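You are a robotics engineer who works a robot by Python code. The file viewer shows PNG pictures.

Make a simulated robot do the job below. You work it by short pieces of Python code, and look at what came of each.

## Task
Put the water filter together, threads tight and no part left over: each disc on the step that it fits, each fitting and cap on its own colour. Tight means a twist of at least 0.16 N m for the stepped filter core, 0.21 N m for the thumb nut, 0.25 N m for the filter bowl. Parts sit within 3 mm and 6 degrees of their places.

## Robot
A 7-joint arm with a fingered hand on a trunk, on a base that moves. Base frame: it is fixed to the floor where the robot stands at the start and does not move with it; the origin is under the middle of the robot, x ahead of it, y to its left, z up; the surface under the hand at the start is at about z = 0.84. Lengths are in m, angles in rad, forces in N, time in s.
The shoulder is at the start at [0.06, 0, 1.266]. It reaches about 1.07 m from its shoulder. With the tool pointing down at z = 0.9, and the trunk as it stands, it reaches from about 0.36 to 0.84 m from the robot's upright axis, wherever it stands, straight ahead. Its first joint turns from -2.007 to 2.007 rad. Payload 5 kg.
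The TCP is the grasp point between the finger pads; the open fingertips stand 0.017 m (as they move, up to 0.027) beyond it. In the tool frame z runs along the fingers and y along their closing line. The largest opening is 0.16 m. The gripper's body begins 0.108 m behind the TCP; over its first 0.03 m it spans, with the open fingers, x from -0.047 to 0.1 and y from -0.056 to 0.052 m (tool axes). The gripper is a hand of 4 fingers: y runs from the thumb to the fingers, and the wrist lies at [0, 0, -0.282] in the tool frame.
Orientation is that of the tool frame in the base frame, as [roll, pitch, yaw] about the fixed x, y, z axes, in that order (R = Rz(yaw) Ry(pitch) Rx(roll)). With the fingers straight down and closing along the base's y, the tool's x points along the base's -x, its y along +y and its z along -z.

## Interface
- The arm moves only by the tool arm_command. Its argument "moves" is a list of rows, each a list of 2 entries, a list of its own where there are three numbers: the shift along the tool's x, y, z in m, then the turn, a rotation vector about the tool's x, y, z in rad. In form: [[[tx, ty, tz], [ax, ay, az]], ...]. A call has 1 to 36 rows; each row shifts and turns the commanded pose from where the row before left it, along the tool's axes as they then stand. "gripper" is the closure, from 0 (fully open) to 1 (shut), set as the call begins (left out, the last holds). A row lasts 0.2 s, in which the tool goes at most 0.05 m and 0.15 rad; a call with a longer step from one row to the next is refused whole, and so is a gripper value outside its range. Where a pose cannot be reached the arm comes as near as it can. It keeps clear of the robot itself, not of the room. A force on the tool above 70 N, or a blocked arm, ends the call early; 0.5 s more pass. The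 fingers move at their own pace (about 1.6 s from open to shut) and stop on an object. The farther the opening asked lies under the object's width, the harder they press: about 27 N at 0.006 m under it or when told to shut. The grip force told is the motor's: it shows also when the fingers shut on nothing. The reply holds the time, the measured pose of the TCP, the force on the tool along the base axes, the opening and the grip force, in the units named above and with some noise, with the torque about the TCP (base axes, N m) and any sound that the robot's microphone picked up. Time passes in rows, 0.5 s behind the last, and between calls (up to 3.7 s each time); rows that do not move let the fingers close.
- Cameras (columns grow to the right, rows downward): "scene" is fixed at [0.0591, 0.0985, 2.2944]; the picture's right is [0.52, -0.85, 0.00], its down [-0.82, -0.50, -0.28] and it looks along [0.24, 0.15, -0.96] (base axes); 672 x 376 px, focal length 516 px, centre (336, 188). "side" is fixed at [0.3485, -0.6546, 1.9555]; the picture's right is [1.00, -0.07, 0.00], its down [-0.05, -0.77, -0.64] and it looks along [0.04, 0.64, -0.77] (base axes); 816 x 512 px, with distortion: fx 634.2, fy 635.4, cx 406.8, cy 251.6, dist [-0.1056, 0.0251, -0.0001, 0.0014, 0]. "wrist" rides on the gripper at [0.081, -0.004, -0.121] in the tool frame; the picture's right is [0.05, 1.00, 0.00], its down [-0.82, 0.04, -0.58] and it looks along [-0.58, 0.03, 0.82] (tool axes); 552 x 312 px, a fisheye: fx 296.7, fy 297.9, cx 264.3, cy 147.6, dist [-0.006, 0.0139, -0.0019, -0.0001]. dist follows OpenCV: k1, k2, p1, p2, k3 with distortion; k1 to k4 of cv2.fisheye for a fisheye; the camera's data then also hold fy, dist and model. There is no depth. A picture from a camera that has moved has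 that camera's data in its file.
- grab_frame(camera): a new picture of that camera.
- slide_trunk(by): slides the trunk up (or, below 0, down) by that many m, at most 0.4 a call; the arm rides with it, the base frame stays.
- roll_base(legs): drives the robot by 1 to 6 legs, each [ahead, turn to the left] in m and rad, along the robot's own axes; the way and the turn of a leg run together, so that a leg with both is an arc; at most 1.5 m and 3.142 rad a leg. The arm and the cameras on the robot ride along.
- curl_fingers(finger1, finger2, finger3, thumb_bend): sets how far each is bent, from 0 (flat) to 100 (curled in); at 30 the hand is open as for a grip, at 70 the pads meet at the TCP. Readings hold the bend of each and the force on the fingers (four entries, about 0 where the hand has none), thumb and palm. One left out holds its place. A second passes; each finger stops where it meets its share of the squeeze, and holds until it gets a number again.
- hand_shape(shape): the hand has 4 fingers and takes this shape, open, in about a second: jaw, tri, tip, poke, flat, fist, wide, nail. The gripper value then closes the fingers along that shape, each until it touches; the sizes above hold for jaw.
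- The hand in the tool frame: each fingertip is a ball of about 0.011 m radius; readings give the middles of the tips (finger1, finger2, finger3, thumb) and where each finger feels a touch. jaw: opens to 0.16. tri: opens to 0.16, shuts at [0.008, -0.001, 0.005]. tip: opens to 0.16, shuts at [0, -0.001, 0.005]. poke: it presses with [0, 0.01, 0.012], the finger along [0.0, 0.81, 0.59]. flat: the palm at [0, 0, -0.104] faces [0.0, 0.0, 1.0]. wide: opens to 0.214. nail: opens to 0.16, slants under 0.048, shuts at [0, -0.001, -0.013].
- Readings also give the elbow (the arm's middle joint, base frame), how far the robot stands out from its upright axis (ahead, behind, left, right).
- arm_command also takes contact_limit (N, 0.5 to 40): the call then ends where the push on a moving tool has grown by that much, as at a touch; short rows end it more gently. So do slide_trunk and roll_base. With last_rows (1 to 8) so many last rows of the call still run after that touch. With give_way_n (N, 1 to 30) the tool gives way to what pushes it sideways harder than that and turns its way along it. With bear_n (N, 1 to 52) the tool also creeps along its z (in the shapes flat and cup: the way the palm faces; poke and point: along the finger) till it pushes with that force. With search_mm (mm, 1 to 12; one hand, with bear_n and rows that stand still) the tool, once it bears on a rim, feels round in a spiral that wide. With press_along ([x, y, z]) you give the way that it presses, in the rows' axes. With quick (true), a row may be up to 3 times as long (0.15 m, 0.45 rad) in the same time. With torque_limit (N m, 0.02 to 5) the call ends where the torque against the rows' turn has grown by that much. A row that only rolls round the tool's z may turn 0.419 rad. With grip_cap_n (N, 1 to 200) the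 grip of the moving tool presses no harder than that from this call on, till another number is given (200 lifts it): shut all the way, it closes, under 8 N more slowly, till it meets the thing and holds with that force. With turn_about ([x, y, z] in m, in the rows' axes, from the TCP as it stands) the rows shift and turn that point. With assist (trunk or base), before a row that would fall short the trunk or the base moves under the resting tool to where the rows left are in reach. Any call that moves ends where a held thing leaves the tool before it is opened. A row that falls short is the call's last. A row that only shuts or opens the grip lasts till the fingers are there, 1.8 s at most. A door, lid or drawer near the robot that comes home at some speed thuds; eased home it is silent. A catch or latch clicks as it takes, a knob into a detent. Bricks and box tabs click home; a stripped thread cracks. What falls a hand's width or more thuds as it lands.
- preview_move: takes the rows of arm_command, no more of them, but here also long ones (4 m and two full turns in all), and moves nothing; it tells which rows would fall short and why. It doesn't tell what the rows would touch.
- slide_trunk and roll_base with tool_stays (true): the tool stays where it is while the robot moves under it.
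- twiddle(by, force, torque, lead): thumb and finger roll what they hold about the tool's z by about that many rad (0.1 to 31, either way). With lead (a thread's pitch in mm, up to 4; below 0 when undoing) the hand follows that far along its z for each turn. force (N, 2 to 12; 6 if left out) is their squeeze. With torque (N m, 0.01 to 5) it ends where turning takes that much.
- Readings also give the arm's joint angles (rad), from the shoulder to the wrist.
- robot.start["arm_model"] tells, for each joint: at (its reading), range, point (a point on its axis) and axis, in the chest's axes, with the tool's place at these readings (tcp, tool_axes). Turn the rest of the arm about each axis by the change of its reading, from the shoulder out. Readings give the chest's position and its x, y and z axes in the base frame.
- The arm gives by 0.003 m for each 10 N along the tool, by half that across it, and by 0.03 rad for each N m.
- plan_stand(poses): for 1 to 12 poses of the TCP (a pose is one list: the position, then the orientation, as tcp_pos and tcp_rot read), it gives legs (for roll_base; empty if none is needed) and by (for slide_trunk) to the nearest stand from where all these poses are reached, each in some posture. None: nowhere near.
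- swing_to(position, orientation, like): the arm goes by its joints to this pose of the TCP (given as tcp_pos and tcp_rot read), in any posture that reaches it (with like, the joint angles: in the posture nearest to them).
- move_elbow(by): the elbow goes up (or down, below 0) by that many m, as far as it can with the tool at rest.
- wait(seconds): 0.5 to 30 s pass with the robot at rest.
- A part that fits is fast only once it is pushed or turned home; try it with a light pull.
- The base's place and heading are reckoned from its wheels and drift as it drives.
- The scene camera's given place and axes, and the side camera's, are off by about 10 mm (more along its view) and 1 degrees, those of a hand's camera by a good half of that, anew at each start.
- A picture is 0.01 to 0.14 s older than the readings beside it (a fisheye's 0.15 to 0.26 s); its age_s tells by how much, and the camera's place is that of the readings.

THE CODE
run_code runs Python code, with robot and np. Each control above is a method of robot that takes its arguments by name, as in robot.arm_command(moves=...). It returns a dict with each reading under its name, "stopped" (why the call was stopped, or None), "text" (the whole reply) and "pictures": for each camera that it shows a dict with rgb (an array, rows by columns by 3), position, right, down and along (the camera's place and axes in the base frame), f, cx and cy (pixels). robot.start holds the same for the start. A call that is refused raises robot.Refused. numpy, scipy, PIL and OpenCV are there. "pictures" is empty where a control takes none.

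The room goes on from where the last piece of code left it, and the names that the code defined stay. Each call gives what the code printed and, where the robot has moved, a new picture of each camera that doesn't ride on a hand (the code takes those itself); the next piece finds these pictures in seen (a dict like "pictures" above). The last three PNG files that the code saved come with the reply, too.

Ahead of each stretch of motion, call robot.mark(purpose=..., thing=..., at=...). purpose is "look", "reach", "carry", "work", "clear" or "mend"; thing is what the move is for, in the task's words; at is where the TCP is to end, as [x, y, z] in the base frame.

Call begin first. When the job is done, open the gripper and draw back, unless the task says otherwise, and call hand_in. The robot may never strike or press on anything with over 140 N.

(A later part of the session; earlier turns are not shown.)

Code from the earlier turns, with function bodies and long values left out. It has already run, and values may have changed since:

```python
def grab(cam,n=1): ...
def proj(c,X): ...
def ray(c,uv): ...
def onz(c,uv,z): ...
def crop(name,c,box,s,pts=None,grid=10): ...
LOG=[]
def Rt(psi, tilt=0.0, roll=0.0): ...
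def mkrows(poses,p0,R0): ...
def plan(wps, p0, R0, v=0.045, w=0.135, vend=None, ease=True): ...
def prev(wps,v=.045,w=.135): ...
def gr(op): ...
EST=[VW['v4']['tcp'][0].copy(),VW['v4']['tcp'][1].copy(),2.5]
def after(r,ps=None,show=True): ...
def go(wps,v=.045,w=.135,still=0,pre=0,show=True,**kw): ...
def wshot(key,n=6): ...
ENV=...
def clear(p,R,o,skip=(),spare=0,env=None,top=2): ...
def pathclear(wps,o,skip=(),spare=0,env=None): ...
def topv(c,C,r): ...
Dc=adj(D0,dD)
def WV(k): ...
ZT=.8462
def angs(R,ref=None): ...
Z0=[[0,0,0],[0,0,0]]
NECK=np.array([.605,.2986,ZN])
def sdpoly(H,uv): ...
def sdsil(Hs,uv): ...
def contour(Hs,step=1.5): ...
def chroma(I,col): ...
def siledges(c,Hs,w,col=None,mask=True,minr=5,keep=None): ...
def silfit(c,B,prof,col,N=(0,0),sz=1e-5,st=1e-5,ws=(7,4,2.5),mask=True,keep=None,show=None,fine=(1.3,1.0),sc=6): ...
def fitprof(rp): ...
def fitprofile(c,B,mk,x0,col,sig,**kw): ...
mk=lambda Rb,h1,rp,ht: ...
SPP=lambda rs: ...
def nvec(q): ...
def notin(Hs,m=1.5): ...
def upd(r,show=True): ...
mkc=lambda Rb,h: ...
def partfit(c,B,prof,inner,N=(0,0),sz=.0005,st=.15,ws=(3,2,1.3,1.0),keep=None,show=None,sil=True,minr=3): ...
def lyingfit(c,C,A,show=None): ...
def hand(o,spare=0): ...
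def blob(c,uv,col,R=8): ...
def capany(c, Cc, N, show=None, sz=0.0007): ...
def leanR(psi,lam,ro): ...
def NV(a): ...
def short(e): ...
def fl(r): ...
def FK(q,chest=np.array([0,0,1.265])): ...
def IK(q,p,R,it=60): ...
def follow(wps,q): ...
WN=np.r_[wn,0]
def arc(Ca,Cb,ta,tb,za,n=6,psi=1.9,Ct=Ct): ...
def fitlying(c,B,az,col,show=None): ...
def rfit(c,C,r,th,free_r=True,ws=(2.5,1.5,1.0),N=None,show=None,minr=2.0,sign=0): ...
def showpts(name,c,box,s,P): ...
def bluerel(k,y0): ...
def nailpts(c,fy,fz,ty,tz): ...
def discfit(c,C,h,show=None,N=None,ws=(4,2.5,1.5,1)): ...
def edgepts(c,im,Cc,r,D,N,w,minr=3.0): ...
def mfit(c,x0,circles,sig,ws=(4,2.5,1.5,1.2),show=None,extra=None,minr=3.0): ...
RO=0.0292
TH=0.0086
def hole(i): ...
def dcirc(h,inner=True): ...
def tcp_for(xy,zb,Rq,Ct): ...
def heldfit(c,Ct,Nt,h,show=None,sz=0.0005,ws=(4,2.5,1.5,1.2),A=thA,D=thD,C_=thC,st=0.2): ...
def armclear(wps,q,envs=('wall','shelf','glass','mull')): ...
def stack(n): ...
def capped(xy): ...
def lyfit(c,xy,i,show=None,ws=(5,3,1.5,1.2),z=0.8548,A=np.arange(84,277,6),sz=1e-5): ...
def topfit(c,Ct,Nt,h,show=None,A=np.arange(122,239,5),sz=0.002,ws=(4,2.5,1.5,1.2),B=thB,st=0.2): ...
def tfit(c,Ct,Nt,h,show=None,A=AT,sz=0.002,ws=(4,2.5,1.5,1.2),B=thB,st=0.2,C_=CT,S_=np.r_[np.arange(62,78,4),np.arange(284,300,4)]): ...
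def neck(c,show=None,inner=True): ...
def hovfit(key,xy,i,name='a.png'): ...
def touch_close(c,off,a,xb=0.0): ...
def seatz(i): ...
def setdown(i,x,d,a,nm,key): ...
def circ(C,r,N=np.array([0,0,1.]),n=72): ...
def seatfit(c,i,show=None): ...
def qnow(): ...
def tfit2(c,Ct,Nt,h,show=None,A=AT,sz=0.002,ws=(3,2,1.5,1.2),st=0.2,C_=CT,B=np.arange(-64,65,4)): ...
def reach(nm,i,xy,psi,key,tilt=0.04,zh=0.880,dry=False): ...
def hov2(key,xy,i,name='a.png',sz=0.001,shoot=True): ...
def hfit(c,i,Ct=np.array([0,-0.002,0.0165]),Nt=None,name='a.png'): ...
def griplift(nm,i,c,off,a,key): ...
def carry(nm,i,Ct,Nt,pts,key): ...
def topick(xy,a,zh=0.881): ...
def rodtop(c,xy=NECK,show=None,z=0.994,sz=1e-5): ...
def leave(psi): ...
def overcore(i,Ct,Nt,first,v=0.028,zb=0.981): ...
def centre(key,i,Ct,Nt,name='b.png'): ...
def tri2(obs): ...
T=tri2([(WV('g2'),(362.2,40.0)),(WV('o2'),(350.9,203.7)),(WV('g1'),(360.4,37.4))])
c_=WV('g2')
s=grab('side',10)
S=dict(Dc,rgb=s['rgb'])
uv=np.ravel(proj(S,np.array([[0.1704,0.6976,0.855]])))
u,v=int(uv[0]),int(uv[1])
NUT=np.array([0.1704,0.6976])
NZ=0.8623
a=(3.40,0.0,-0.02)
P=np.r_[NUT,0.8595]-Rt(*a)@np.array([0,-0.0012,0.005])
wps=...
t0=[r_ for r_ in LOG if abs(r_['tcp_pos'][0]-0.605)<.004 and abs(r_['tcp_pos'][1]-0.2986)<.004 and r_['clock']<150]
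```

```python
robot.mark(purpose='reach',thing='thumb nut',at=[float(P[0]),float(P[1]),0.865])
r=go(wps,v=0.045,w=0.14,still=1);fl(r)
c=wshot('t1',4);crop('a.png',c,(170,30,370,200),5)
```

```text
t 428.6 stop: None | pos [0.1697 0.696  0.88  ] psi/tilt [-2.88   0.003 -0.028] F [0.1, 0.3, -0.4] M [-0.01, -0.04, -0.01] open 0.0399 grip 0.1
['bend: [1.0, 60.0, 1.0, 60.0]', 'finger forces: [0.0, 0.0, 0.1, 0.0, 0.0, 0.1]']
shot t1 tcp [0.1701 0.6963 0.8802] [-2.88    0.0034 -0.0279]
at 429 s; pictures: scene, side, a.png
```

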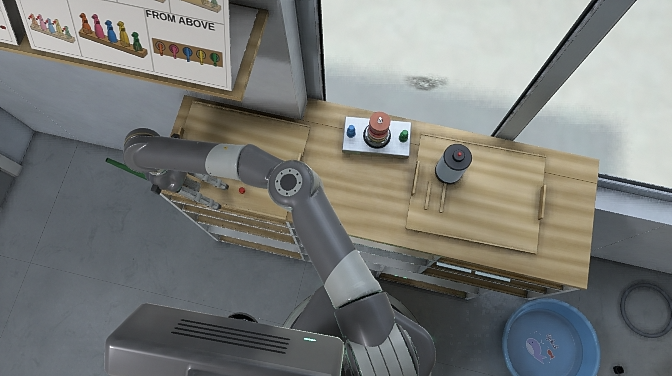

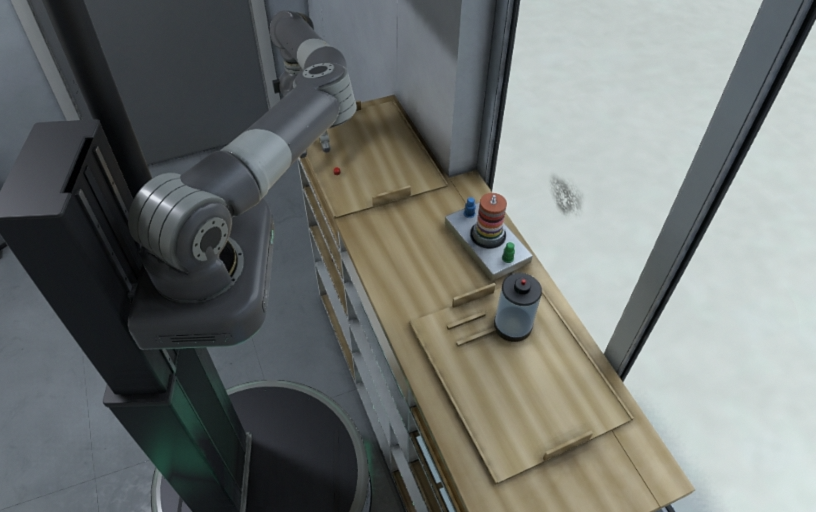

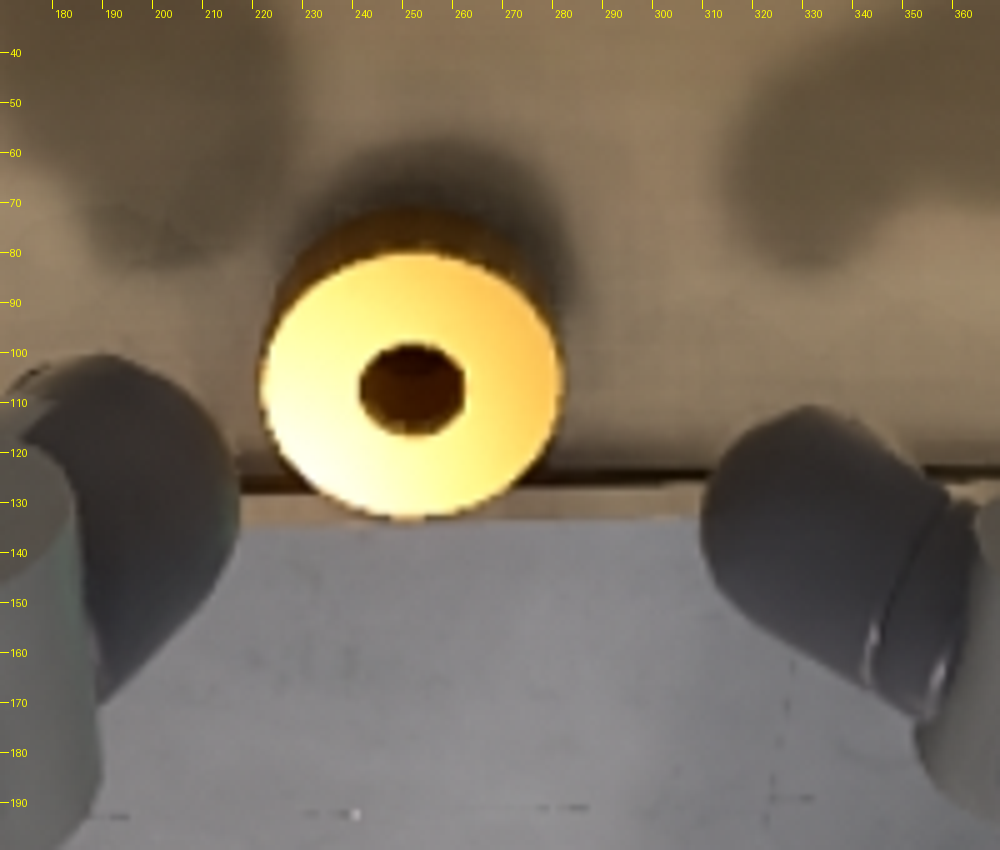

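```python
if '_angs' not in globals(): _angs=angs
def angs(R):
    a=np.array(_angs(R),float)
    if a[0]<-1.5: a[0]+=2*np.pi
    return a
print(angs(EST[1]))
T=tri2([(WV('g2'),(362.2,40.0)),(WV('o2'),(350.9,203.7)),(WV('g1'),(360.4,37.4)),(c,(252.1,107.4))]);print(T)
p,R=c['tcp']
for z in (0.859,0.8605,0.862,0.8635):
    T0=np.ravel(onz(c,np.array((252.1,107.4)),z));sh=[]
    x=mfit(c,[T0[0],T0[1],z,0,0,0.015,0.010,0.0052],lambda x:[(0,x[5],np.arange(0,360,8)),(0,x[7],np.arange(0,360,15)),(-x[6],x[5],np.arange(-50,51,6))],[.001,.001,1e-5,1e-4,1e-4,.003,.004,.002],ws=(2.,1.5,1.2),show=sh);print(z,x,R.T@(x[0][:3]-p))
showpts('a.png',c,(210,60,300,145),10,np.vstack(sh))
for uv in ((290,126.5),(290,133.3),(290,123)):
    print(uv,[round(float(WN[:2]@np.ravel(onz(c,np.array(uv,float),z))[:2]),4) for z in (0.8462,0.849,0.851,0.853)])
```

```text
[ 3.4032  0.0034 -0.0279]
[0.1691 0.7011 0.8573]
0.859 (array([ 0.1714,  0.7028,  0.859 , -0.    , -0.    ,  0.0142,  0.0122,  0.005 ]), 0.09, [45, 24, 17]) [ 0.003  -0.0065  0.0211]
0.8605 (array([ 0.1721,  0.7031,  0.8605, -0.    , -0.    ,  0.0141,  0.0121,  0.005 ]), 0.09, [45, 24, 17]) [ 0.0037 -0.0065  0.0195]
0.862 (array([ 0.1729,  0.7033,  0.862 , -0.    , -0.    ,  0.0139,  0.0119,  0.0049]), 0.1, [45, 24, 17]) [ 0.0045 -0.0065  0.018 ]
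0.8635 (array([ 0.1737,  0.7036,  0.8635, -0.    , -0.    ,  0.0137,  0.0118,  0.0049]), 0.09, [45, 24, 17]) [ 0.0053 -0.0065  0.0165]
(290, 126.5) [0.3721, 0.3739, 0.3751, 0.3764]
(290, 133.3) [0.3676, 0.3695, 0.3708, 0.3721]
(290, 123) [0.3744, 0.3761, 0.3773, 0.3785]
at 429 s; pictures: a.png
```

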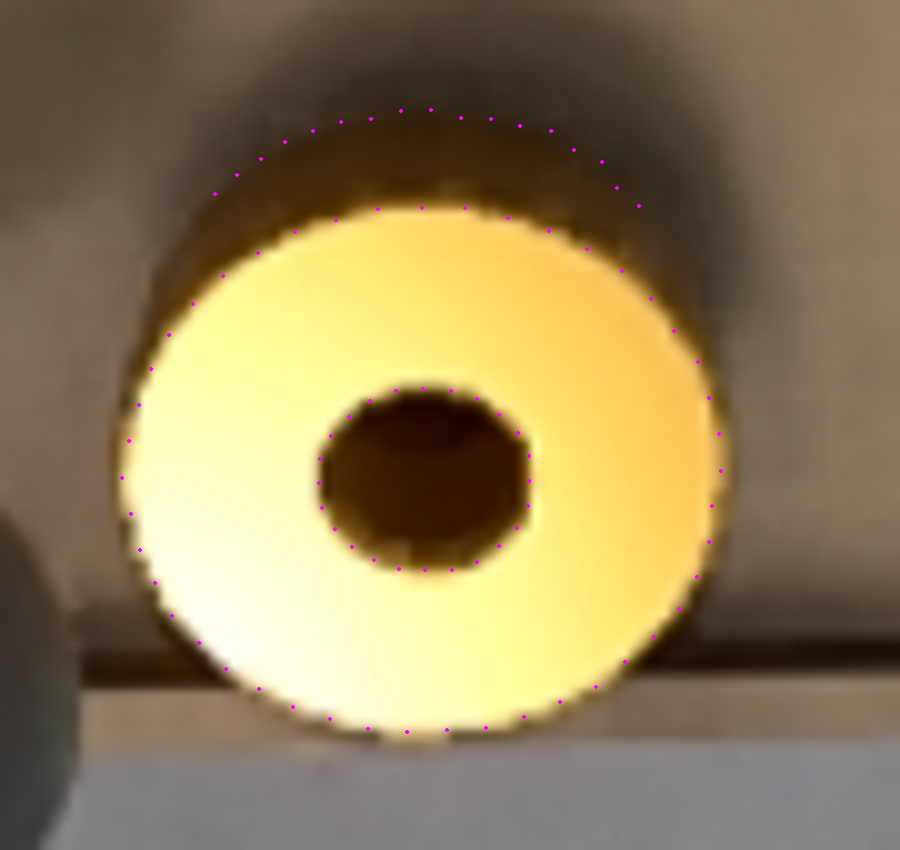

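```python
ims=[]
for k,uv in (('g2',(362.2,40.0)),('g1',(360.4,37.4))):
    c_=WV(k);T0=np.ravel(onz(c_,np.array(uv),0.858));sh=[]
    x=mfit(c_,[T0[0],T0[1],0.858,0,0,0.015,0.010,0.0043,0.012],lambda x:[(0,x[5],np.arange(100,261,6)),(-x[6],x[5],np.arange(-50,51,6)),(-0.001,x[7],np.arange(0,360,20)),(-x[8],x[7],np.arange(135,226,10))],[.001,.001,1e-5,1e-4,1e-4,.003,.004,.001,.01],ws=(2.,1.5,1.2),show=sh,minr=1.5);print(k,x)
    cc=dict(c_,rgb=(255*(c_['rgb']/255.)**0.5).astype(np.uint8))
    showpts('a.png' if k=='g2' else 'b.png',cc,(320,0,400,80),12,np.vstack(sh))
cc=dict(c,rgb=(255*(c['rgb']/255.)**0.6).astype(np.uint8));crop('c.png',cc,(180,30,370,140),6)
```

```text
g2 (array([ 0.1687,  0.7001,  0.858 , -0.    , -0.    ,  0.0151,  0.0108,  0.0046,  0.0111]), 0.14, [25, 16, 16, 10])
g1 (array([ 0.1695,  0.6991,  0.858 , -0.    , -0.    ,  0.0152,  0.0103,  0.0045,  0.0109]), 0.15, [24, 13, 16, 10])
at 429 s; pictures: a.png, b.png, c.png
```

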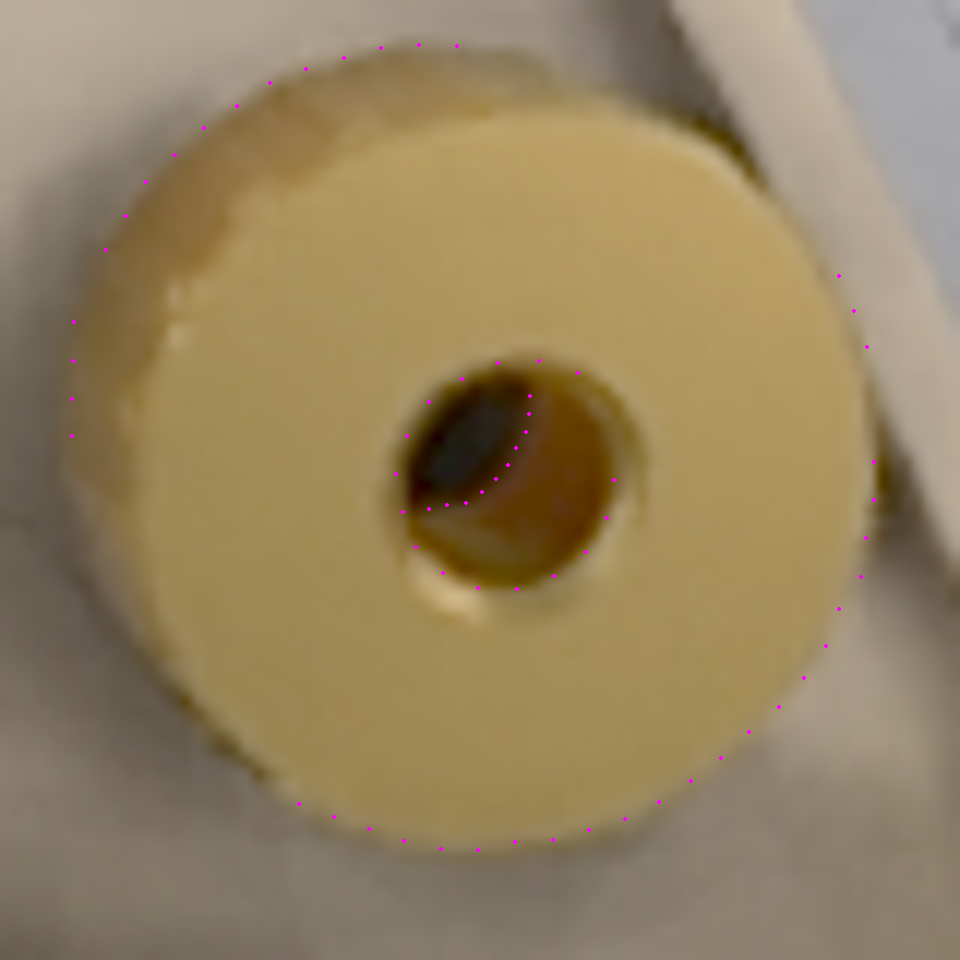

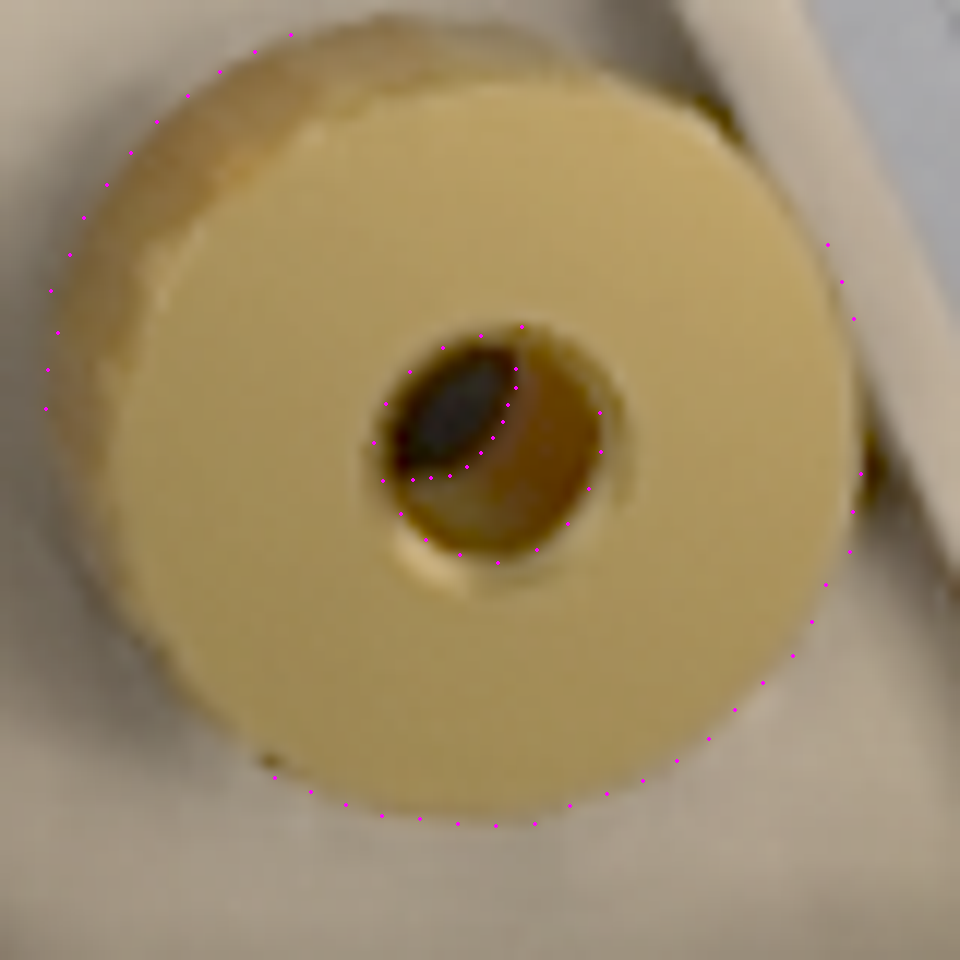

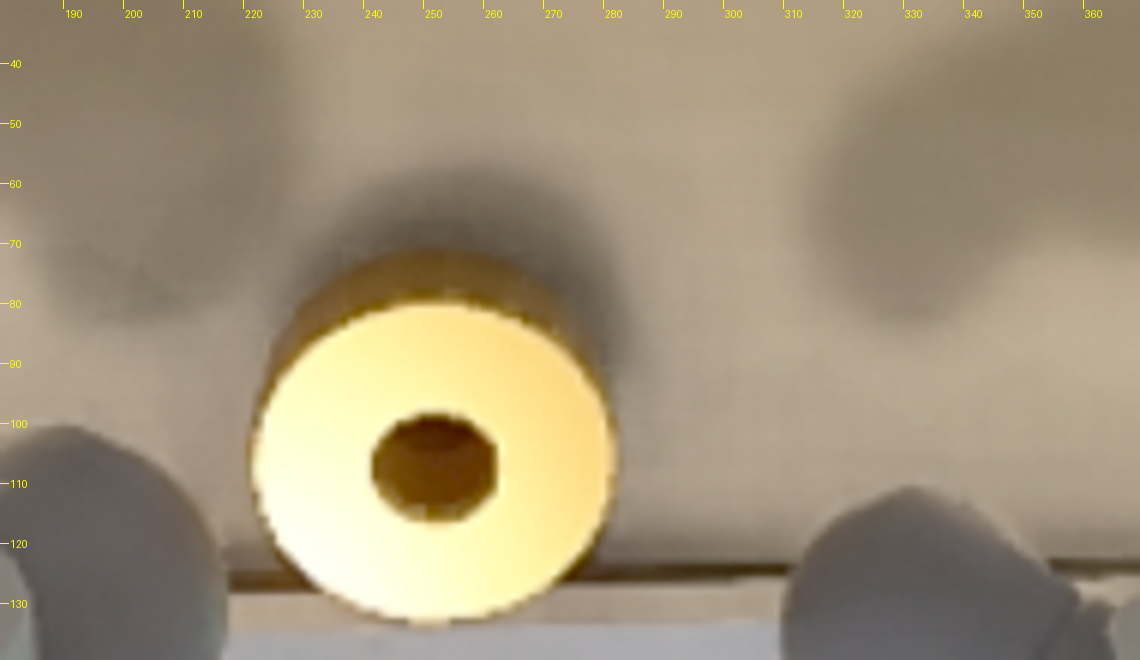

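```python
NUT=np.array([0.1709,0.7026]);NZ=0.858
robot.mark(purpose='reach',thing='thumb nut',at=[float(NUT[0]),float(NUT[1]),0.854])
r=after(robot.hand_shape(shape='nail'));SHAPE='nail'
a=(2.65,0.0,0.0);P=np.r_[NUT,0.856]-Rt(*a)@np.array([0,-0.002,-0.002])
p0,R0=EST[:2];ps=plan([(P[0],P[1],0.879)+a],p0,R0,.02,.125,ease=False)+[(np.r_[P[:2],z],Rt(*a)) for z in (0.876,0.870,0.866)]
r=after(robot.arm_command(moves=mkrows(ps,p0,R0)+[Z0],gripper=gr(.029),grip_cap_n=9),ps[-1]);fl(r);print(len(ps),r['fingertips'])
c=wshot('t2',4);crop('a.png',c,(170,40,370,200),5)
```

```text
t 429.5 stop: None | pos [0.1699 0.6961 0.8799] psi/tilt [ 3.401  0.003 -0.022] F [-0.7, -0.1, -0.2] M [-0.02, 0.03, 0.0] open 0.1598 grip 0.2
t 432.2 stop: None | pos [0.1698 0.7    0.8677] psi/tilt [ 2.653 -0.004 -0.005] F [0.6, -1.0, 0.1] M [0.0, 0.02, -0.01] open 0.0302 grip 0.0
['bend: [3.0, 68.0, 3.0, 52.0]', 'finger forces: [0.0, 0.1, 0.0, 0.0, 0.0, 0.1]']
10 [[0.0297, 0.1227, -0.014], [0.0009, 0.0235, -0.0121], [-0.0302, 0.1242, -0.0141], [0.0001, -0.0309, -0.0131]]
shot t2 tcp [0.17   0.7007 0.867 ] [ 2.6519 -0.004  -0.0039]
at 432 s; pictures: scene, side, a.png
```

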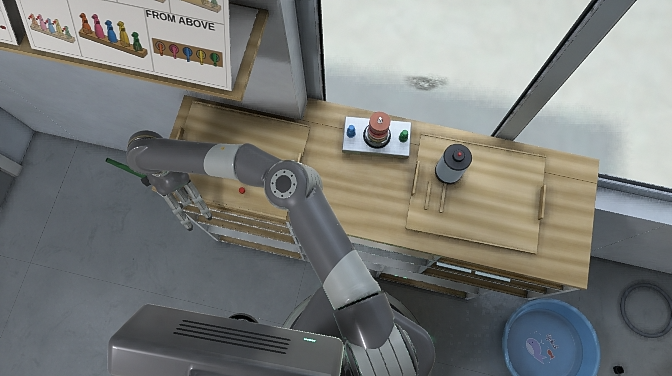

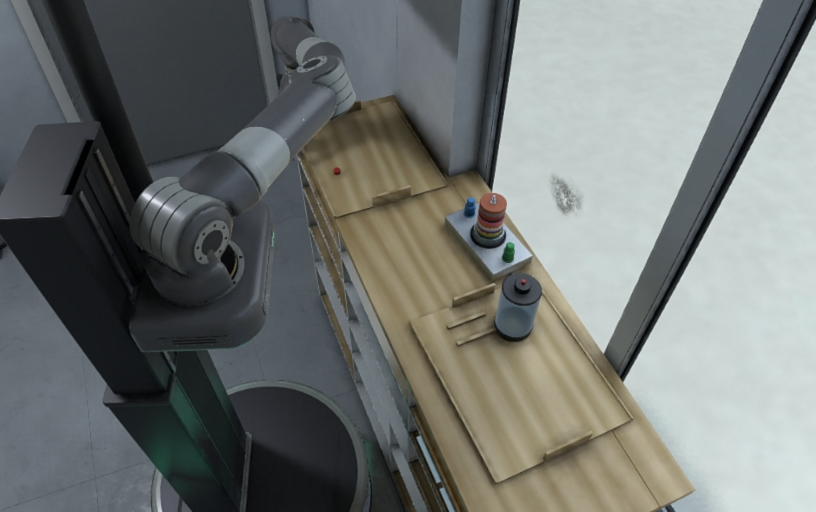

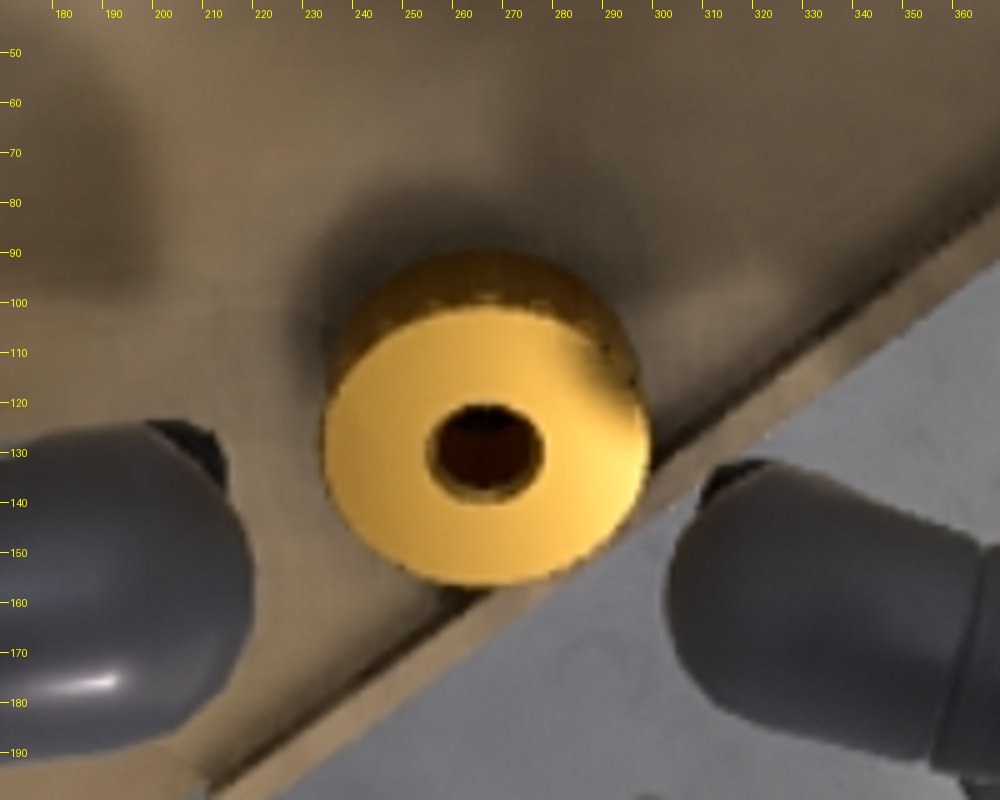

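```python
def nutfit(c,C0,N0=(0,0),sz=1e-5,st=1e-4,show=None,top=np.arange(0,360,8),ws=(3,2,1.5,1.2),r=0.0145):
    return mfit(c,np.r_[C0,N0],lambda x:[(0,r,top),(0,0.0052,np.arange(0,360,15)),(-0.0112,0.015,np.arange(-50,51,6))],[.003,.003,sz,st,st],ws=ws,show=show)
p,R=c['tcp'];T0=np.ravel(onz(c,np.array((266.5,130.0)),0.858));sh=[]
x=mfit(c,[T0[0],T0[1],0.858,0,0,0.0145,0.011,0.0052],lambda x:[(0,x[5],np.arange(0,360,8)),(0,x[7],np.arange(0,360,15)),(-x[6],0.015,np.arange(-50,51,6))],[.001,.001,1e-5,1e-4,1e-4,.003,.004,.002],ws=(2.,1.5,1.2),show=sh);print(x,R.T@(x[0][:3]-p))
showpts('a.png',c,(200,80,330,170),8,np.vstack(sh))
# nail corners as seen
for uv in ((213.5,127),(214.5,136),(310,137),(309.5,143)):
    d=np.ravel(ray(c,np.array(uv,float)))[-3:];o=R.T@(np.array(c['position'])-p);d=R.T@d
    print(uv,[np.round(o+d*(xx-o[0])/d[0],4) for xx in (0.004,0.006)])
for r_ in LOG:
    if r_.get('shape')=='nail' and 150<r_['clock']<242 and r_['grasp_force']>1: print(r_['clock'],r_['tcp_pos'],r_['opening'],r_['grasp_force'],r_['contact_force'],[t for t in (r_.get('touch') or []) if t],r_['fingertips'][1],r_['fingertips'][3])
```

```text
(array([0.168 , 0.701 , 0.858 , 0.    , 0.    , 0.0147, 0.0119, 0.0053]), 0.16, [44, 23, 17]) [-0.0019  0.0006  0.009 ]
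(213.5, 127) [array([ 0.004 , -0.0222,  0.0005]), array([ 0.006 , -0.0218, -0.0027])]
(214.5, 136) [array([ 0.004 , -0.021 , -0.0062]), array([ 0.006 , -0.0205, -0.0092])]
(310, 137) [array([ 0.004 ,  0.0179, -0.0036]), array([ 0.006 ,  0.0171, -0.0067])]
(309.5, 143) [array([ 0.004 ,  0.0171, -0.008 ]), array([ 0.006 ,  0.0163, -0.011 ])]
151.9 [0.6457, -0.1082, 0.8497] 0.0119 4.5 [-0.9, -1.9, 4.1] [[0.0321, 0.1085, 0.005], [0.0004, 0.0071, -0.0104], [0.0029, -0.0112, -0.0111]] [-0.0002, 0.0151, -0.0127] [0.0, -0.0212, -0.0144]
153.7 [0.6443, -0.106, 0.8825] 0.0119 4.9 [0.5, -0.3, 0.3] [[0.0007, 0.0067, -0.0108], [0.0032, -0.0111, -0.011]] [-0.0002, 0.0151, -0.0127] [0.0, -0.0212, -0.0144]
174.8 [0.6547, -0.1063, 0.847] 0.0134 5.5 [-2.5, -0.6, 5.3] [[0.03, 0.1042, 0.0084], [0.0009, 0.0072, -0.012], [-0.0302, 0.1054, 0.008], [0.0007, -0.0101, -0.0125]] [0.0002, 0.0165, -0.0118] [-0.0001, -0.0206, -0.0142]
175.8 [0.6561, -0.1051, 0.8627] 0.0134 5.1 [-0.3, -0.2, 0.5] [[0.001, 0.0073, -0.0123], [0.0011, -0.0104, -0.0136]] [0.0002, 0.0165, -0.0118] [-0.0001, -0.0206, -0.0142]
179.4 [0.6358, 0.2292, 0.9248] 0.0133 5.4 [0.0, 0.2, -0.5] [[0.0013, 0.0064, -0.012], [0.0008, -0.0111, -0.0132]] [0.0002, 0.0165, -0.0118] [-0.0001, -0.0206, -0.0142]
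182.0 [0.6381, 0.2288, 0.8972] 0.0136 5.2 [-1.3, 0.4, 2.3] [[0.0005, 0.0071, -0.0128], [0.0006, -0.01, -0.0137]] [0.0002, 0.0165, -0.0118] [-0.0001, -0.0211, -0.015]
183.5 [0.6374, 0.2291, 0.8957] 0.0133 8.4 [-0.5, 1.3, 3.0] [[0.0015, 0.0073, -0.0123], [0.0015, -0.0108, -0.0148]] [-0.0009, 0.0153, -0.0122] [-0.0003, -0.0197, -0.0147]
185.1 [0.6372, 0.2298, 0.8999] 0.0125 3.7 [-0.3, -0.5, 0.3] [[0.0006, 0.0083, -0.012], [0.0007, -0.01, -0.0136]] [0.0001, 0.0158, -0.011] [-0.0002, -0.0214, -0.0137]
187.4 [0.6378, 0.2323, 0.8953] 0.0125 21.7 [-0.4, 0.5, 3.0] [[0.0001, 0.0073, -0.0118], [0.0, -0.0101, -0.015]] [0.0001, 0.0154, -0.0134] [-0.0006, -0.0186, -0.0152]
193.1 [0.6404, 0.2285, 0.9115] 0.0 21.8 [-1.6, -1.7, 5.2] [] [0.0004, 0.0058, -0.0144] [-0.0003, -0.0104, -0.014]
201.2 [0.4543, 0.0783, 0.8442] 0.0134 4.4 [-0.3, 1.1, 3.7] [[0.0302, 0.1021, 0.0105], [0.0001, 0.0076, -0.0132], [-0.0301, 0.1021, 0.01], [0.0005, -0.0134, -0.0105]] [-0.0004, 0.016, -0.012] [-0.0001, -0.021, -0.0147]
202.3 [0.4545, 0.0766, 0.866] 0.0133 4.6 [1.3, -0.2, 0.4] [[0.0002, 0.0083, -0.012], [0.0, -0.0094, -0.014]] [-0.0004, 0.016, -0.012] [-0.0003, -0.0214, -0.0141]
210.0 [0.3866, 0.1345, 0.8493] 0.0097 5.0 [0.6, -0.3, 1.3] [[0.0017, 0.0067, -0.0044], [0.0018, -0.0098, -0.0065]] [0.0005, 0.0153, -0.0125] [-0.0001, -0.0195, -0.0146]
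213.4 [0.3866, 0.1807, 0.8522] 0.0088 4.7 [0.2, 0.6, -0.4] [[0.0019, 0.0072, -0.0031], [0.0038, -0.0097, -0.0029]] [-0.0006, 0.0139, -0.0127] [-0.0001, -0.0195, -0.0146]
222.6 [0.3878, 0.1797, 0.846] 0.0092 3.1 [0.5, 0.2, 1.1] [[0.0007, 0.0067, -0.0012], [0.0033, -0.0113, -0.0017]] [0.0006, 0.014, -0.0117] [0.0002, -0.0194, -0.0133]
226.3 [0.3898, 0.1801, 0.8537] 0.0083 3.2 [0.2, 0.4, 0.2] [[0.0013, 0.0069, -0.0014], [0.0033, -0.0108, -0.0013]] [-0.0002, 0.0134, -0.0111] [-0.0005, -0.0194, -0.0128]
231.3 [0.3913, 0.1774, 0.8483] 0.0092 5.2 [0.3, 0.4, 0.5] [[0.0021, 0.0065, -0.003], [-0.0001, -0.0106, -0.0033]] [0.0003, 0.014, -0.0126] [0.0, -0.0207, -0.0137]
232.2 [0.3915, 0.1774, 0.8544] 0.0091 4.7 [-0.7, -0.3, -0.7] [[0.0014, 0.0058, -0.0032], [0.0001, -0.0121, -0.0025]] [-0.0008, 0.0136, -0.0112] [0.0, -0.0207, -0.0137]
235.4 [0.5684, 0.3681, 0.9333] 0.0082 4.9 [-0.7, -0.6, -0.8] [[0.0017, 0.0051, -0.0032], [0.0002, -0.0114, -0.0031]] [0.0, 0.013, -0.0124] [0.0, -0.0207, -0.0137]
236.4 [0.5689, 0.3715, 0.9218] 0.0082 5.1 [0.4, -0.8, -0.3] [[0.002, 0.006, -0.0026], [-0.0007, -0.0117, -0.0029]] [0.0, 0.013, -0.0124] [0.0, -0.0207, -0.0137]
236.9 [0.5674, 0.3697, 0.9206] 0.0082 4.9 [0.8, 0.1, 0.0] [[0.0019, 0.0063, -0.002], [-0.0001, -0.0123, -0.003]] [0.0, 0.013, -0.0124] [0.0, -0.0207, -0.0137]
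239.2 [0.5691, 0.3704, 0.9079] 0.0092 5.7 [0.0, -0.1, 1.2] [[0.002, 0.0061, -0.0025], [0.0006, -0.0105, -0.0033]] [0.0, 0.013, -0.0124] [0.0, -0.0207, -0.0137]
241.0 [0.5692, 0.3702, 0.9082] 0.0078 15.2 [1.4, -1.6, 3.9] [[0.0015, 0.0064, -0.002], [0.0005, -0.011, -0.0018]] [0.0004, 0.0136, -0.01] [0.0, -0.0207, -0.0137]
at 432 s; pictures: a.png
```

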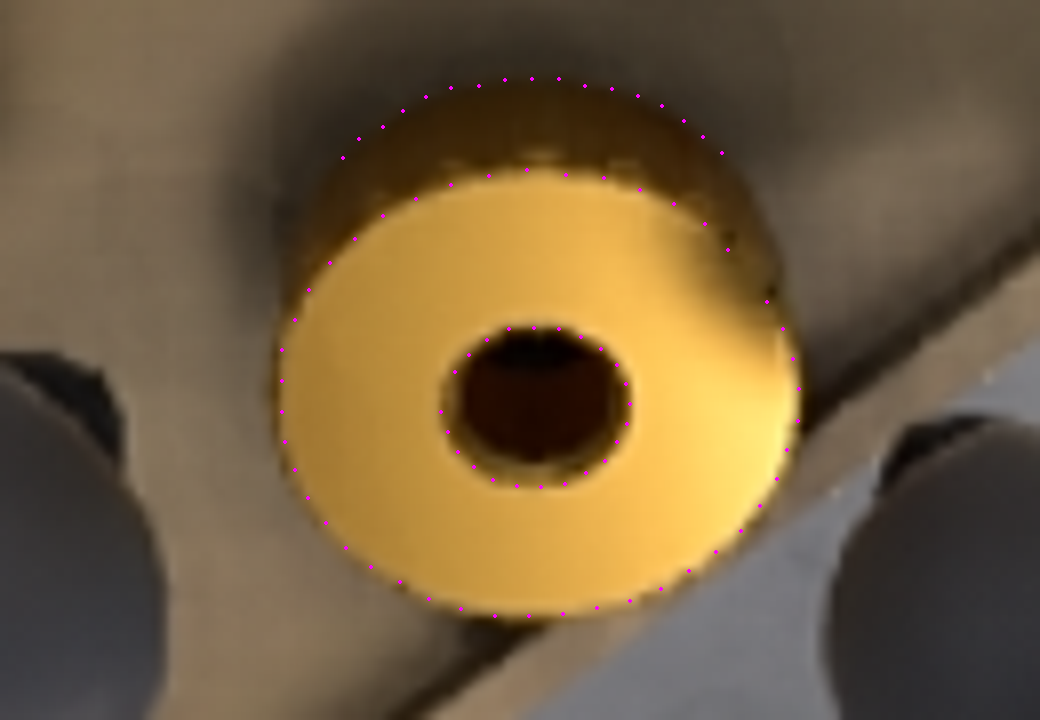

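```python
a=(2.65,0.0,0.0);Q=p+R@np.array([-0.0024,0.0030,0.0])
r=go([(Q[0],Q[1],0.860)+a,(Q[0],Q[1],0.8525)+a],v=0.005,contact_limit=3);fl(r)
if not r['stopped']:
    r=after(robot.arm_command(moves=[Z0]*9,gripper=1,grip_cap_n=5.5));fl(r);print(r['fingertips'])
c=wshot('t3',4);crop('a.png',c,(170,70,370,220),5)
```

```text
t 433.5 stop: None | pos [0.1667 0.6994 0.8535] psi/tilt [2.651 0.003 0.002] F [1.1, 0.2, -0.1] M [0.01, -0.05, 0.05] open 0.0294 grip 0.1
['bend: [1.0, 68.0, 1.0, 53.0]', 'finger forces: [0.0, 0.0, 0.0, 0.1, 0.1, 0.1]']
t 435.9 stop: None | pos [0.1669 0.6997 0.8535] psi/tilt [2.651 0.003 0.002] F [0.6, -0.6, 0.2] M [-0.01, -0.01, 0.01] open 0.0217 grip 5.5
['mean force: [0.11, -0.17, 0.21]', 'bend: [25.0, 71.0, 25.0, 54.0]', 'finger forces: [0.0, 4.3, 0.0, 0.0, 4.1, 0.1]', 'touch: [-, [0.0031, 0.0149, -0.0021], -, [-0.0006, -0.0164, -0.0027]]']
[[0.03, 0.0974, 0.0031], [-0.0002, 0.0202, -0.0121], [-0.0294, 0.0982, 0.0023], [-0.0004, -0.0251, -0.014]]
shot t3 tcp [0.1669 0.7004 0.8541] [2.6511 0.0041 0.0026]
at 436 s; pictures: scene, side, a.png
```

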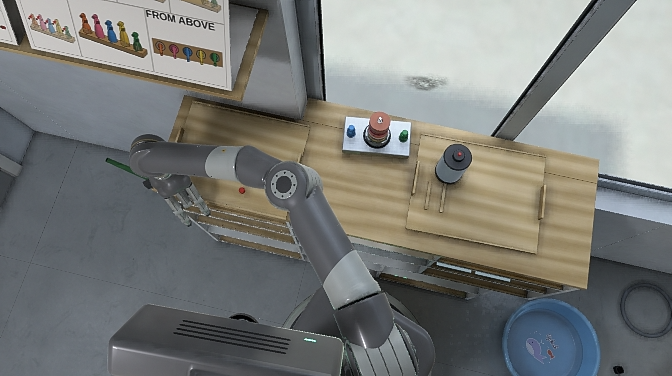

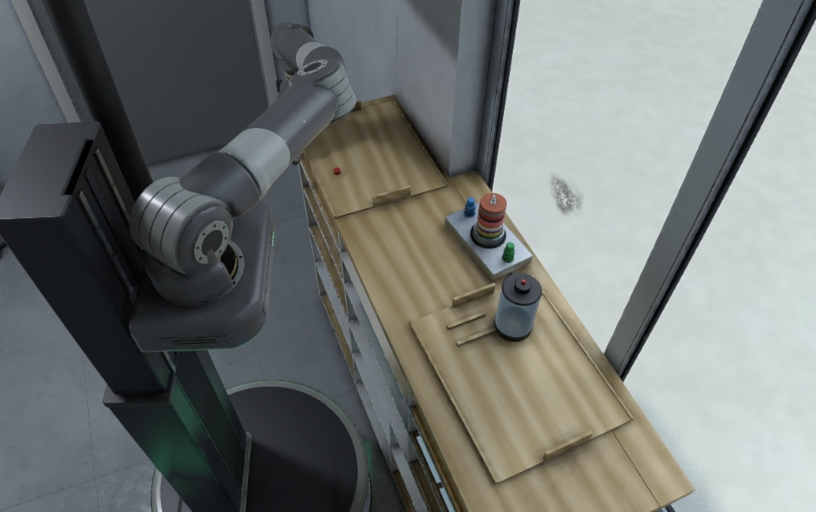

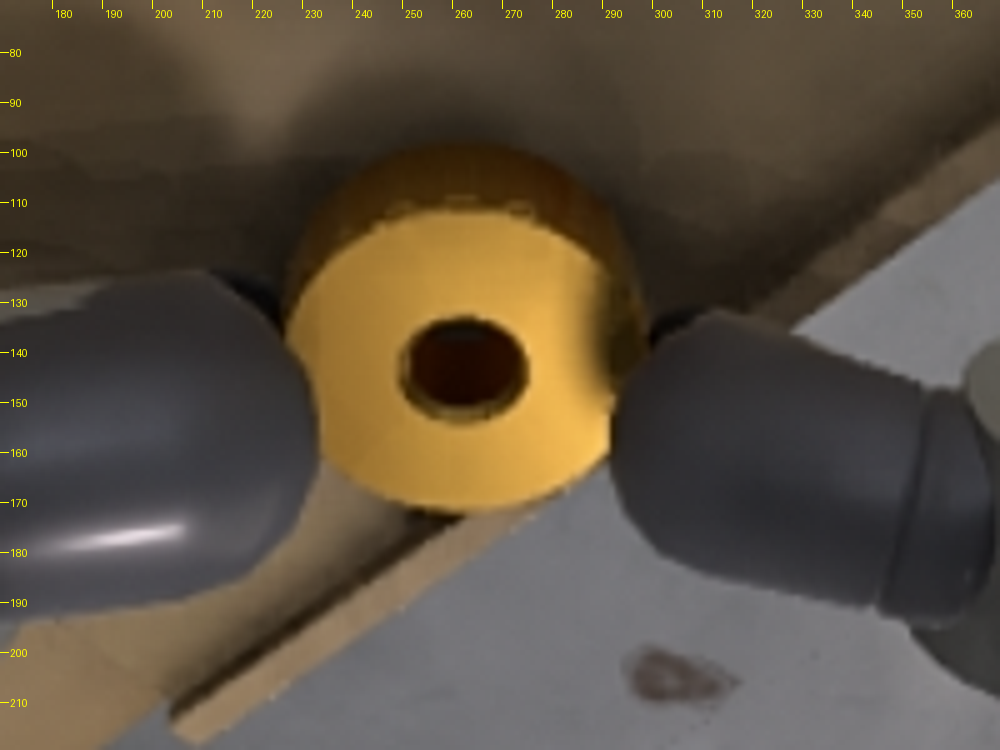

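```python
TOPA=np.r_[np.arange(-56,57,6),np.arange(138,223,6)]
def nutheld(c,Cn,Nn=None,sz=0.003,st=1e-4,name='a.png',ws=(3,2,1.5,1.2)):
    p,R=c['tcp'];sh=[];N=np.array([0,0,1.]) if Nn is None else R@Nn
    x=mfit(c,np.r_[p+R@Cn,N[:2]/N[2]],lambda x:[(0,0.0147,TOPA),(0,0.0053,np.arange(0,360,15)),(-0.0119,0.015,np.arange(-50,51,6))],[.003,.003,sz,st,st],ws=ws,show=sh)
    Cn=R.T@(x[0][:3]-p);Nn=R.T@NV(x[0][3:5]);print('nut',x,Cn,Nn)
    if name: showpts(name,c,(200,60,330,190),8,np.vstack(sh))
    return x[0],Cn,Nn
x,Cn,Nn=nutheld(c,np.array([0.0005,-0.0015,-0.004]))
_=nutheld(WV('t2'),np.array([-0.0019,0.0006,0.009]),name=None)
```

```text
nut (array([ 0.1684,  0.7015,  0.8598,  0.    , -0.    ]), 0.18, [32, 24, 17]) [ 0.0008 -0.0017 -0.0057] [-0.0041 -0.0026 -1.    ]
nut (array([ 0.1682,  0.7009,  0.8583,  0.    , -0.    ]), 0.15, [32, 23, 17]) [-0.0017  0.0006  0.0087] [ 0.004   0.0039 -1.    ]
at 436 s; pictures: a.png
```

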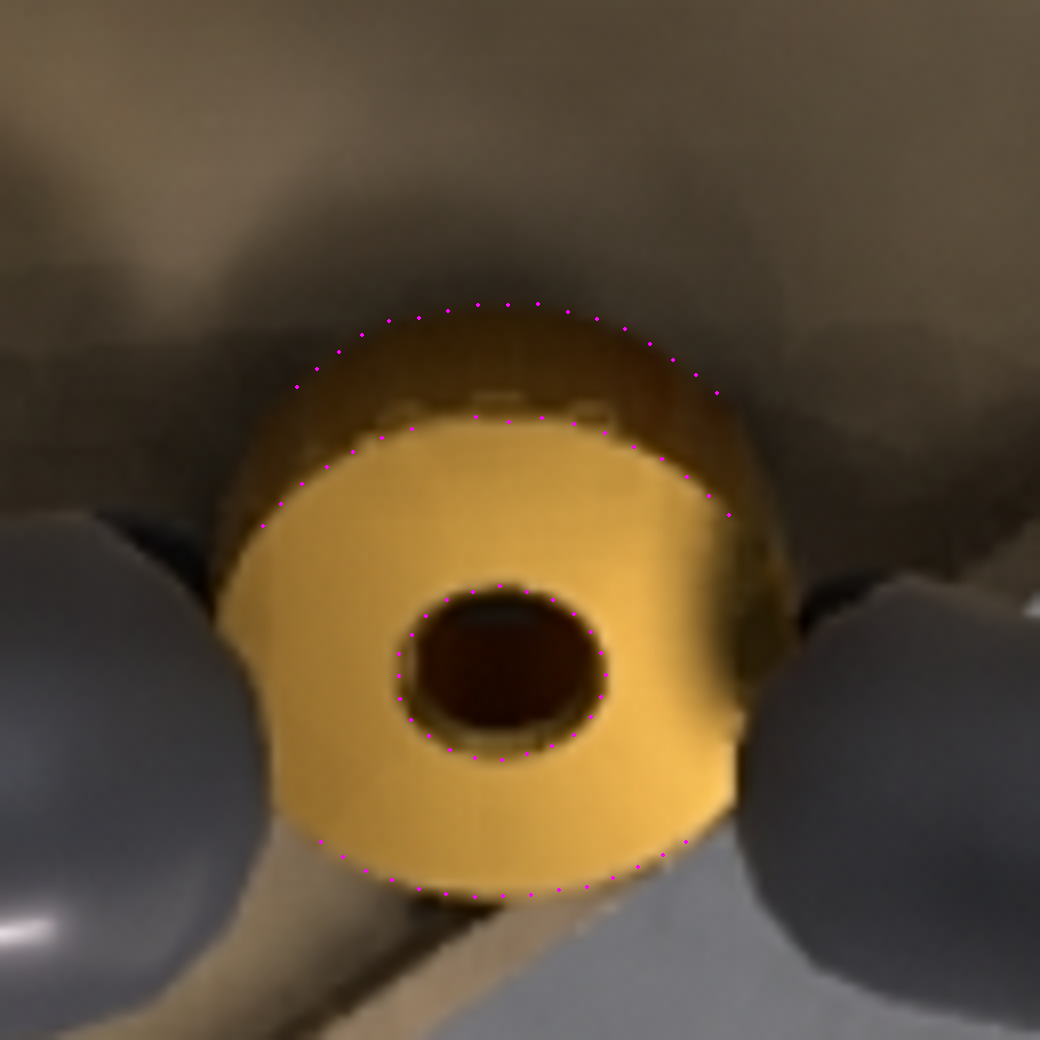

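```python
ENV.pop('nut',None)
robot.mark(purpose='carry',thing='thumb nut',at=[0.605,0.2986,1.0])
p=EST[0].copy();a=(2.65,0.0,0.0)
r=go([(p[0]+0.0005,p[1],0.861)+a,(p[0]+0.008,p[1]+0.001,0.872)+a,(p[0]+0.03,p[1]-0.005,0.881)+a],v=0.007,grip_cap_n=7);fl(r)
c=wshot('t4',4);x,Cn,Nn=nutheld(c,Cn,Nn,st=0.05)
```

```text
t 437.8 stop: None | pos [0.1964 0.6945 0.8807] psi/tilt [ 2.643 -0.001 -0.002] F [-0.1, 0.0, -1.2] M [0.01, 0.03, -0.02] open 0.0212 grip 6.4
['bend: [26.0, 71.0, 26.0, 55.0]', 'finger forces: [0.0, 5.8, 0.0, 0.0, 5.7, 0.1]', 'touch: [-, [0.0029, 0.0145, -0.0023], -, [-0.0016, -0.016, -0.0015]]']
shot t4 tcp [0.1964 0.695  0.8806] [ 2.6425 -0.0021 -0.0014]
nut (array([ 0.1976,  0.6962,  0.8856,  0.0079, -0.0031]), 0.18, [34, 23, 17]) [ 0.0005 -0.0016 -0.005 ] [ 0.0105  0.0003 -0.9999]
at 438 s; pictures: scene, side, a.png
```

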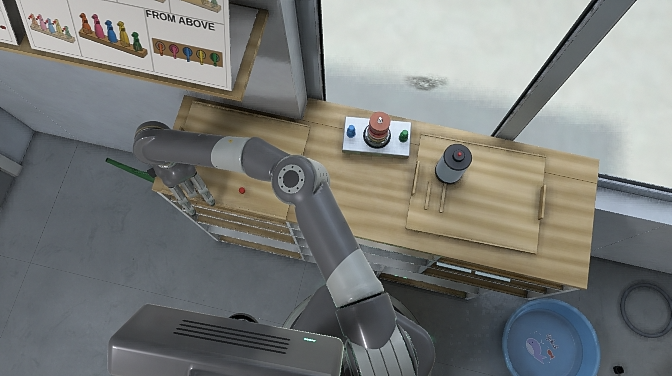

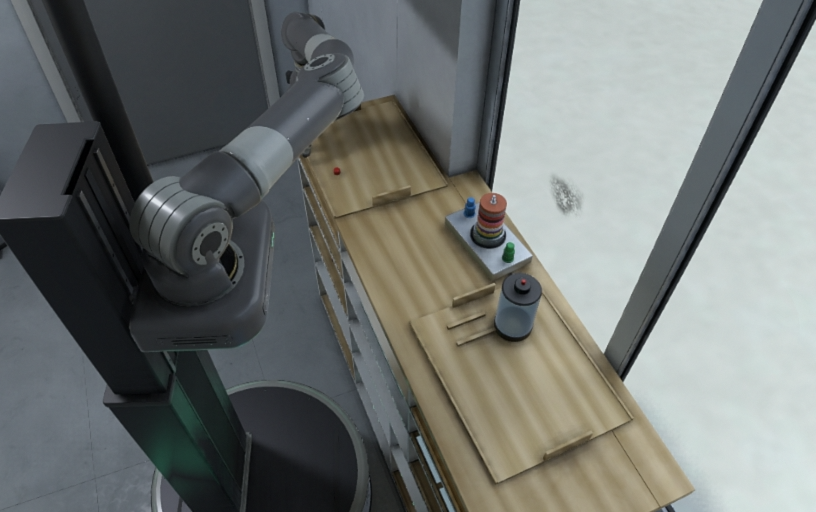

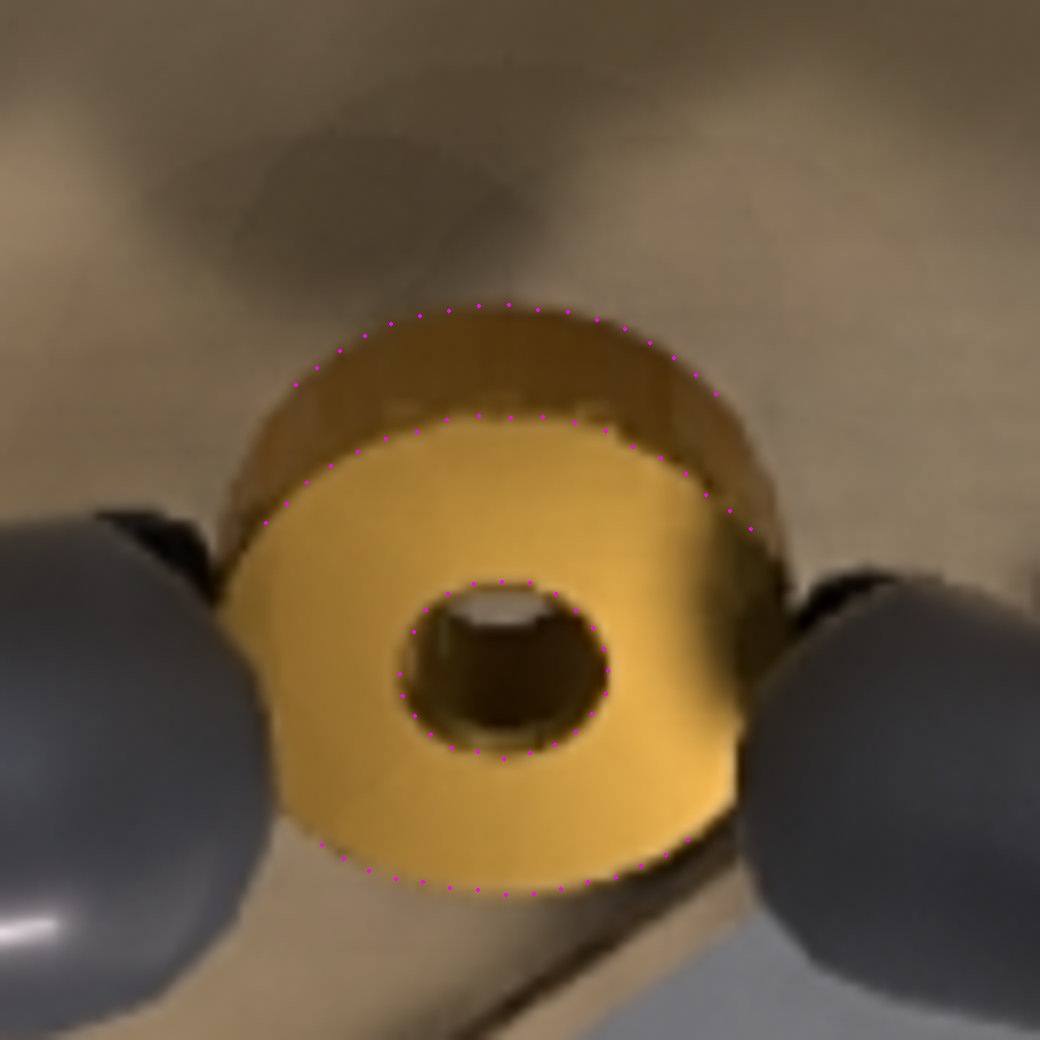

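```python
c5=WV('n5');rt=rodtop(c5);print(rt)
bx=mfit(c5,[0.605,0.2988,0.9772,0,0],lambda x:[(0,RO-.0002,np.r_[np.arange(100,261,5)]),(-TH,RO,np.arange(-56,57,4))],[.01,.01,1e-5,1e-4,1e-4],ws=(3,2,1.2));print(bx)
sh=[];hx=mfit(c5,[0.605,0.2988,0.9772,0,0,0.0076,0,0,0.0062],lambda x:[(0,x[5],np.arange(-120,121,10))],[.01,.01,1e-5,1e-4,1e-4,.001,1,1,1],ws=(2,1.2),show=sh);print(hx)
sx=mfit(c5,[0.605,0.2988,0.9776,0,0,0.0062],lambda x:[(0,x[5],np.arange(-120,121,10))],[.01,.01,1e-5,1e-4,1e-4,.001],ws=(1.2,1),show=sh);print(sx)
showpts('a.png',c5,(240,78,285,130),18,np.vstack(sh))
a=(2.8,0.0,0.0);Q=np.r_[NECK,1.000]-Rt(*a)@(Cn+np.array([0,0,0.012]));print(Q)
wps=[(0.215,0.682,0.887,2.65,0,0),(0.29,0.615,0.903,2.67,0,0),(0.385,0.52,0.92,2.7,0,0),(0.47,0.43,0.962,2.74,0,0),(0.545,0.36,1.018,2.78,0,0),(Q[0]-0.012,Q[1]+0.012,1.016)+a,(Q[0],Q[1],Q[2])+a]
print(pathclear(wps,0.021,('floor',),spare=1),armclear(wps,qnow()));prev(wps,0.021)
for psi in (3.1,3.0,2.9,2.8,2.6,2.0,1.0,0.5,0.3,0.2,0.1): print(psi,clear(np.r_[NECK,0.982],Rt(psi,0,0),0.04,('stack','core'),0),clear(np.r_[NECK,0.982],Rt(psi,0,0),0.03,('stack','core'),1)[0])
```

```text
(array([ 0.6059,  0.3005,  0.994 , -0.    , -0.    ,  0.003 ]), 0.12, [24])
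(array([ 0.6057,  0.2991,  0.9772, -0.    , -0.    ]), 0.18, [32, 24])
(array([ 0.605 ,  0.2988,  0.9772,  0.    , -0.    ,  0.007 ,  0.    ,  0.    ,  0.0062]), 0.18, [24])
(array([ 0.6057,  0.2991,  0.9776, -0.    ,  0.    ,  0.0062]), 0.14, [25])
Traceback (most recent call last):
  File "code239", line 6, in <module>
    a=(2.8,0.0,0.0);Q=np.r_[NECK,1.000]-Rt(*a)@(Cn+np.array([0,0,0.012]));print(Q)
                      ~~~~~~~~~~~~~~~~~^~~~~~~~~~~~~~~~~~~~~~~~~~~~~~~~~~
ValueError: operands could not be broadcast together with shapes (4,) (3,)
at 438 s; pictures: a.png
```

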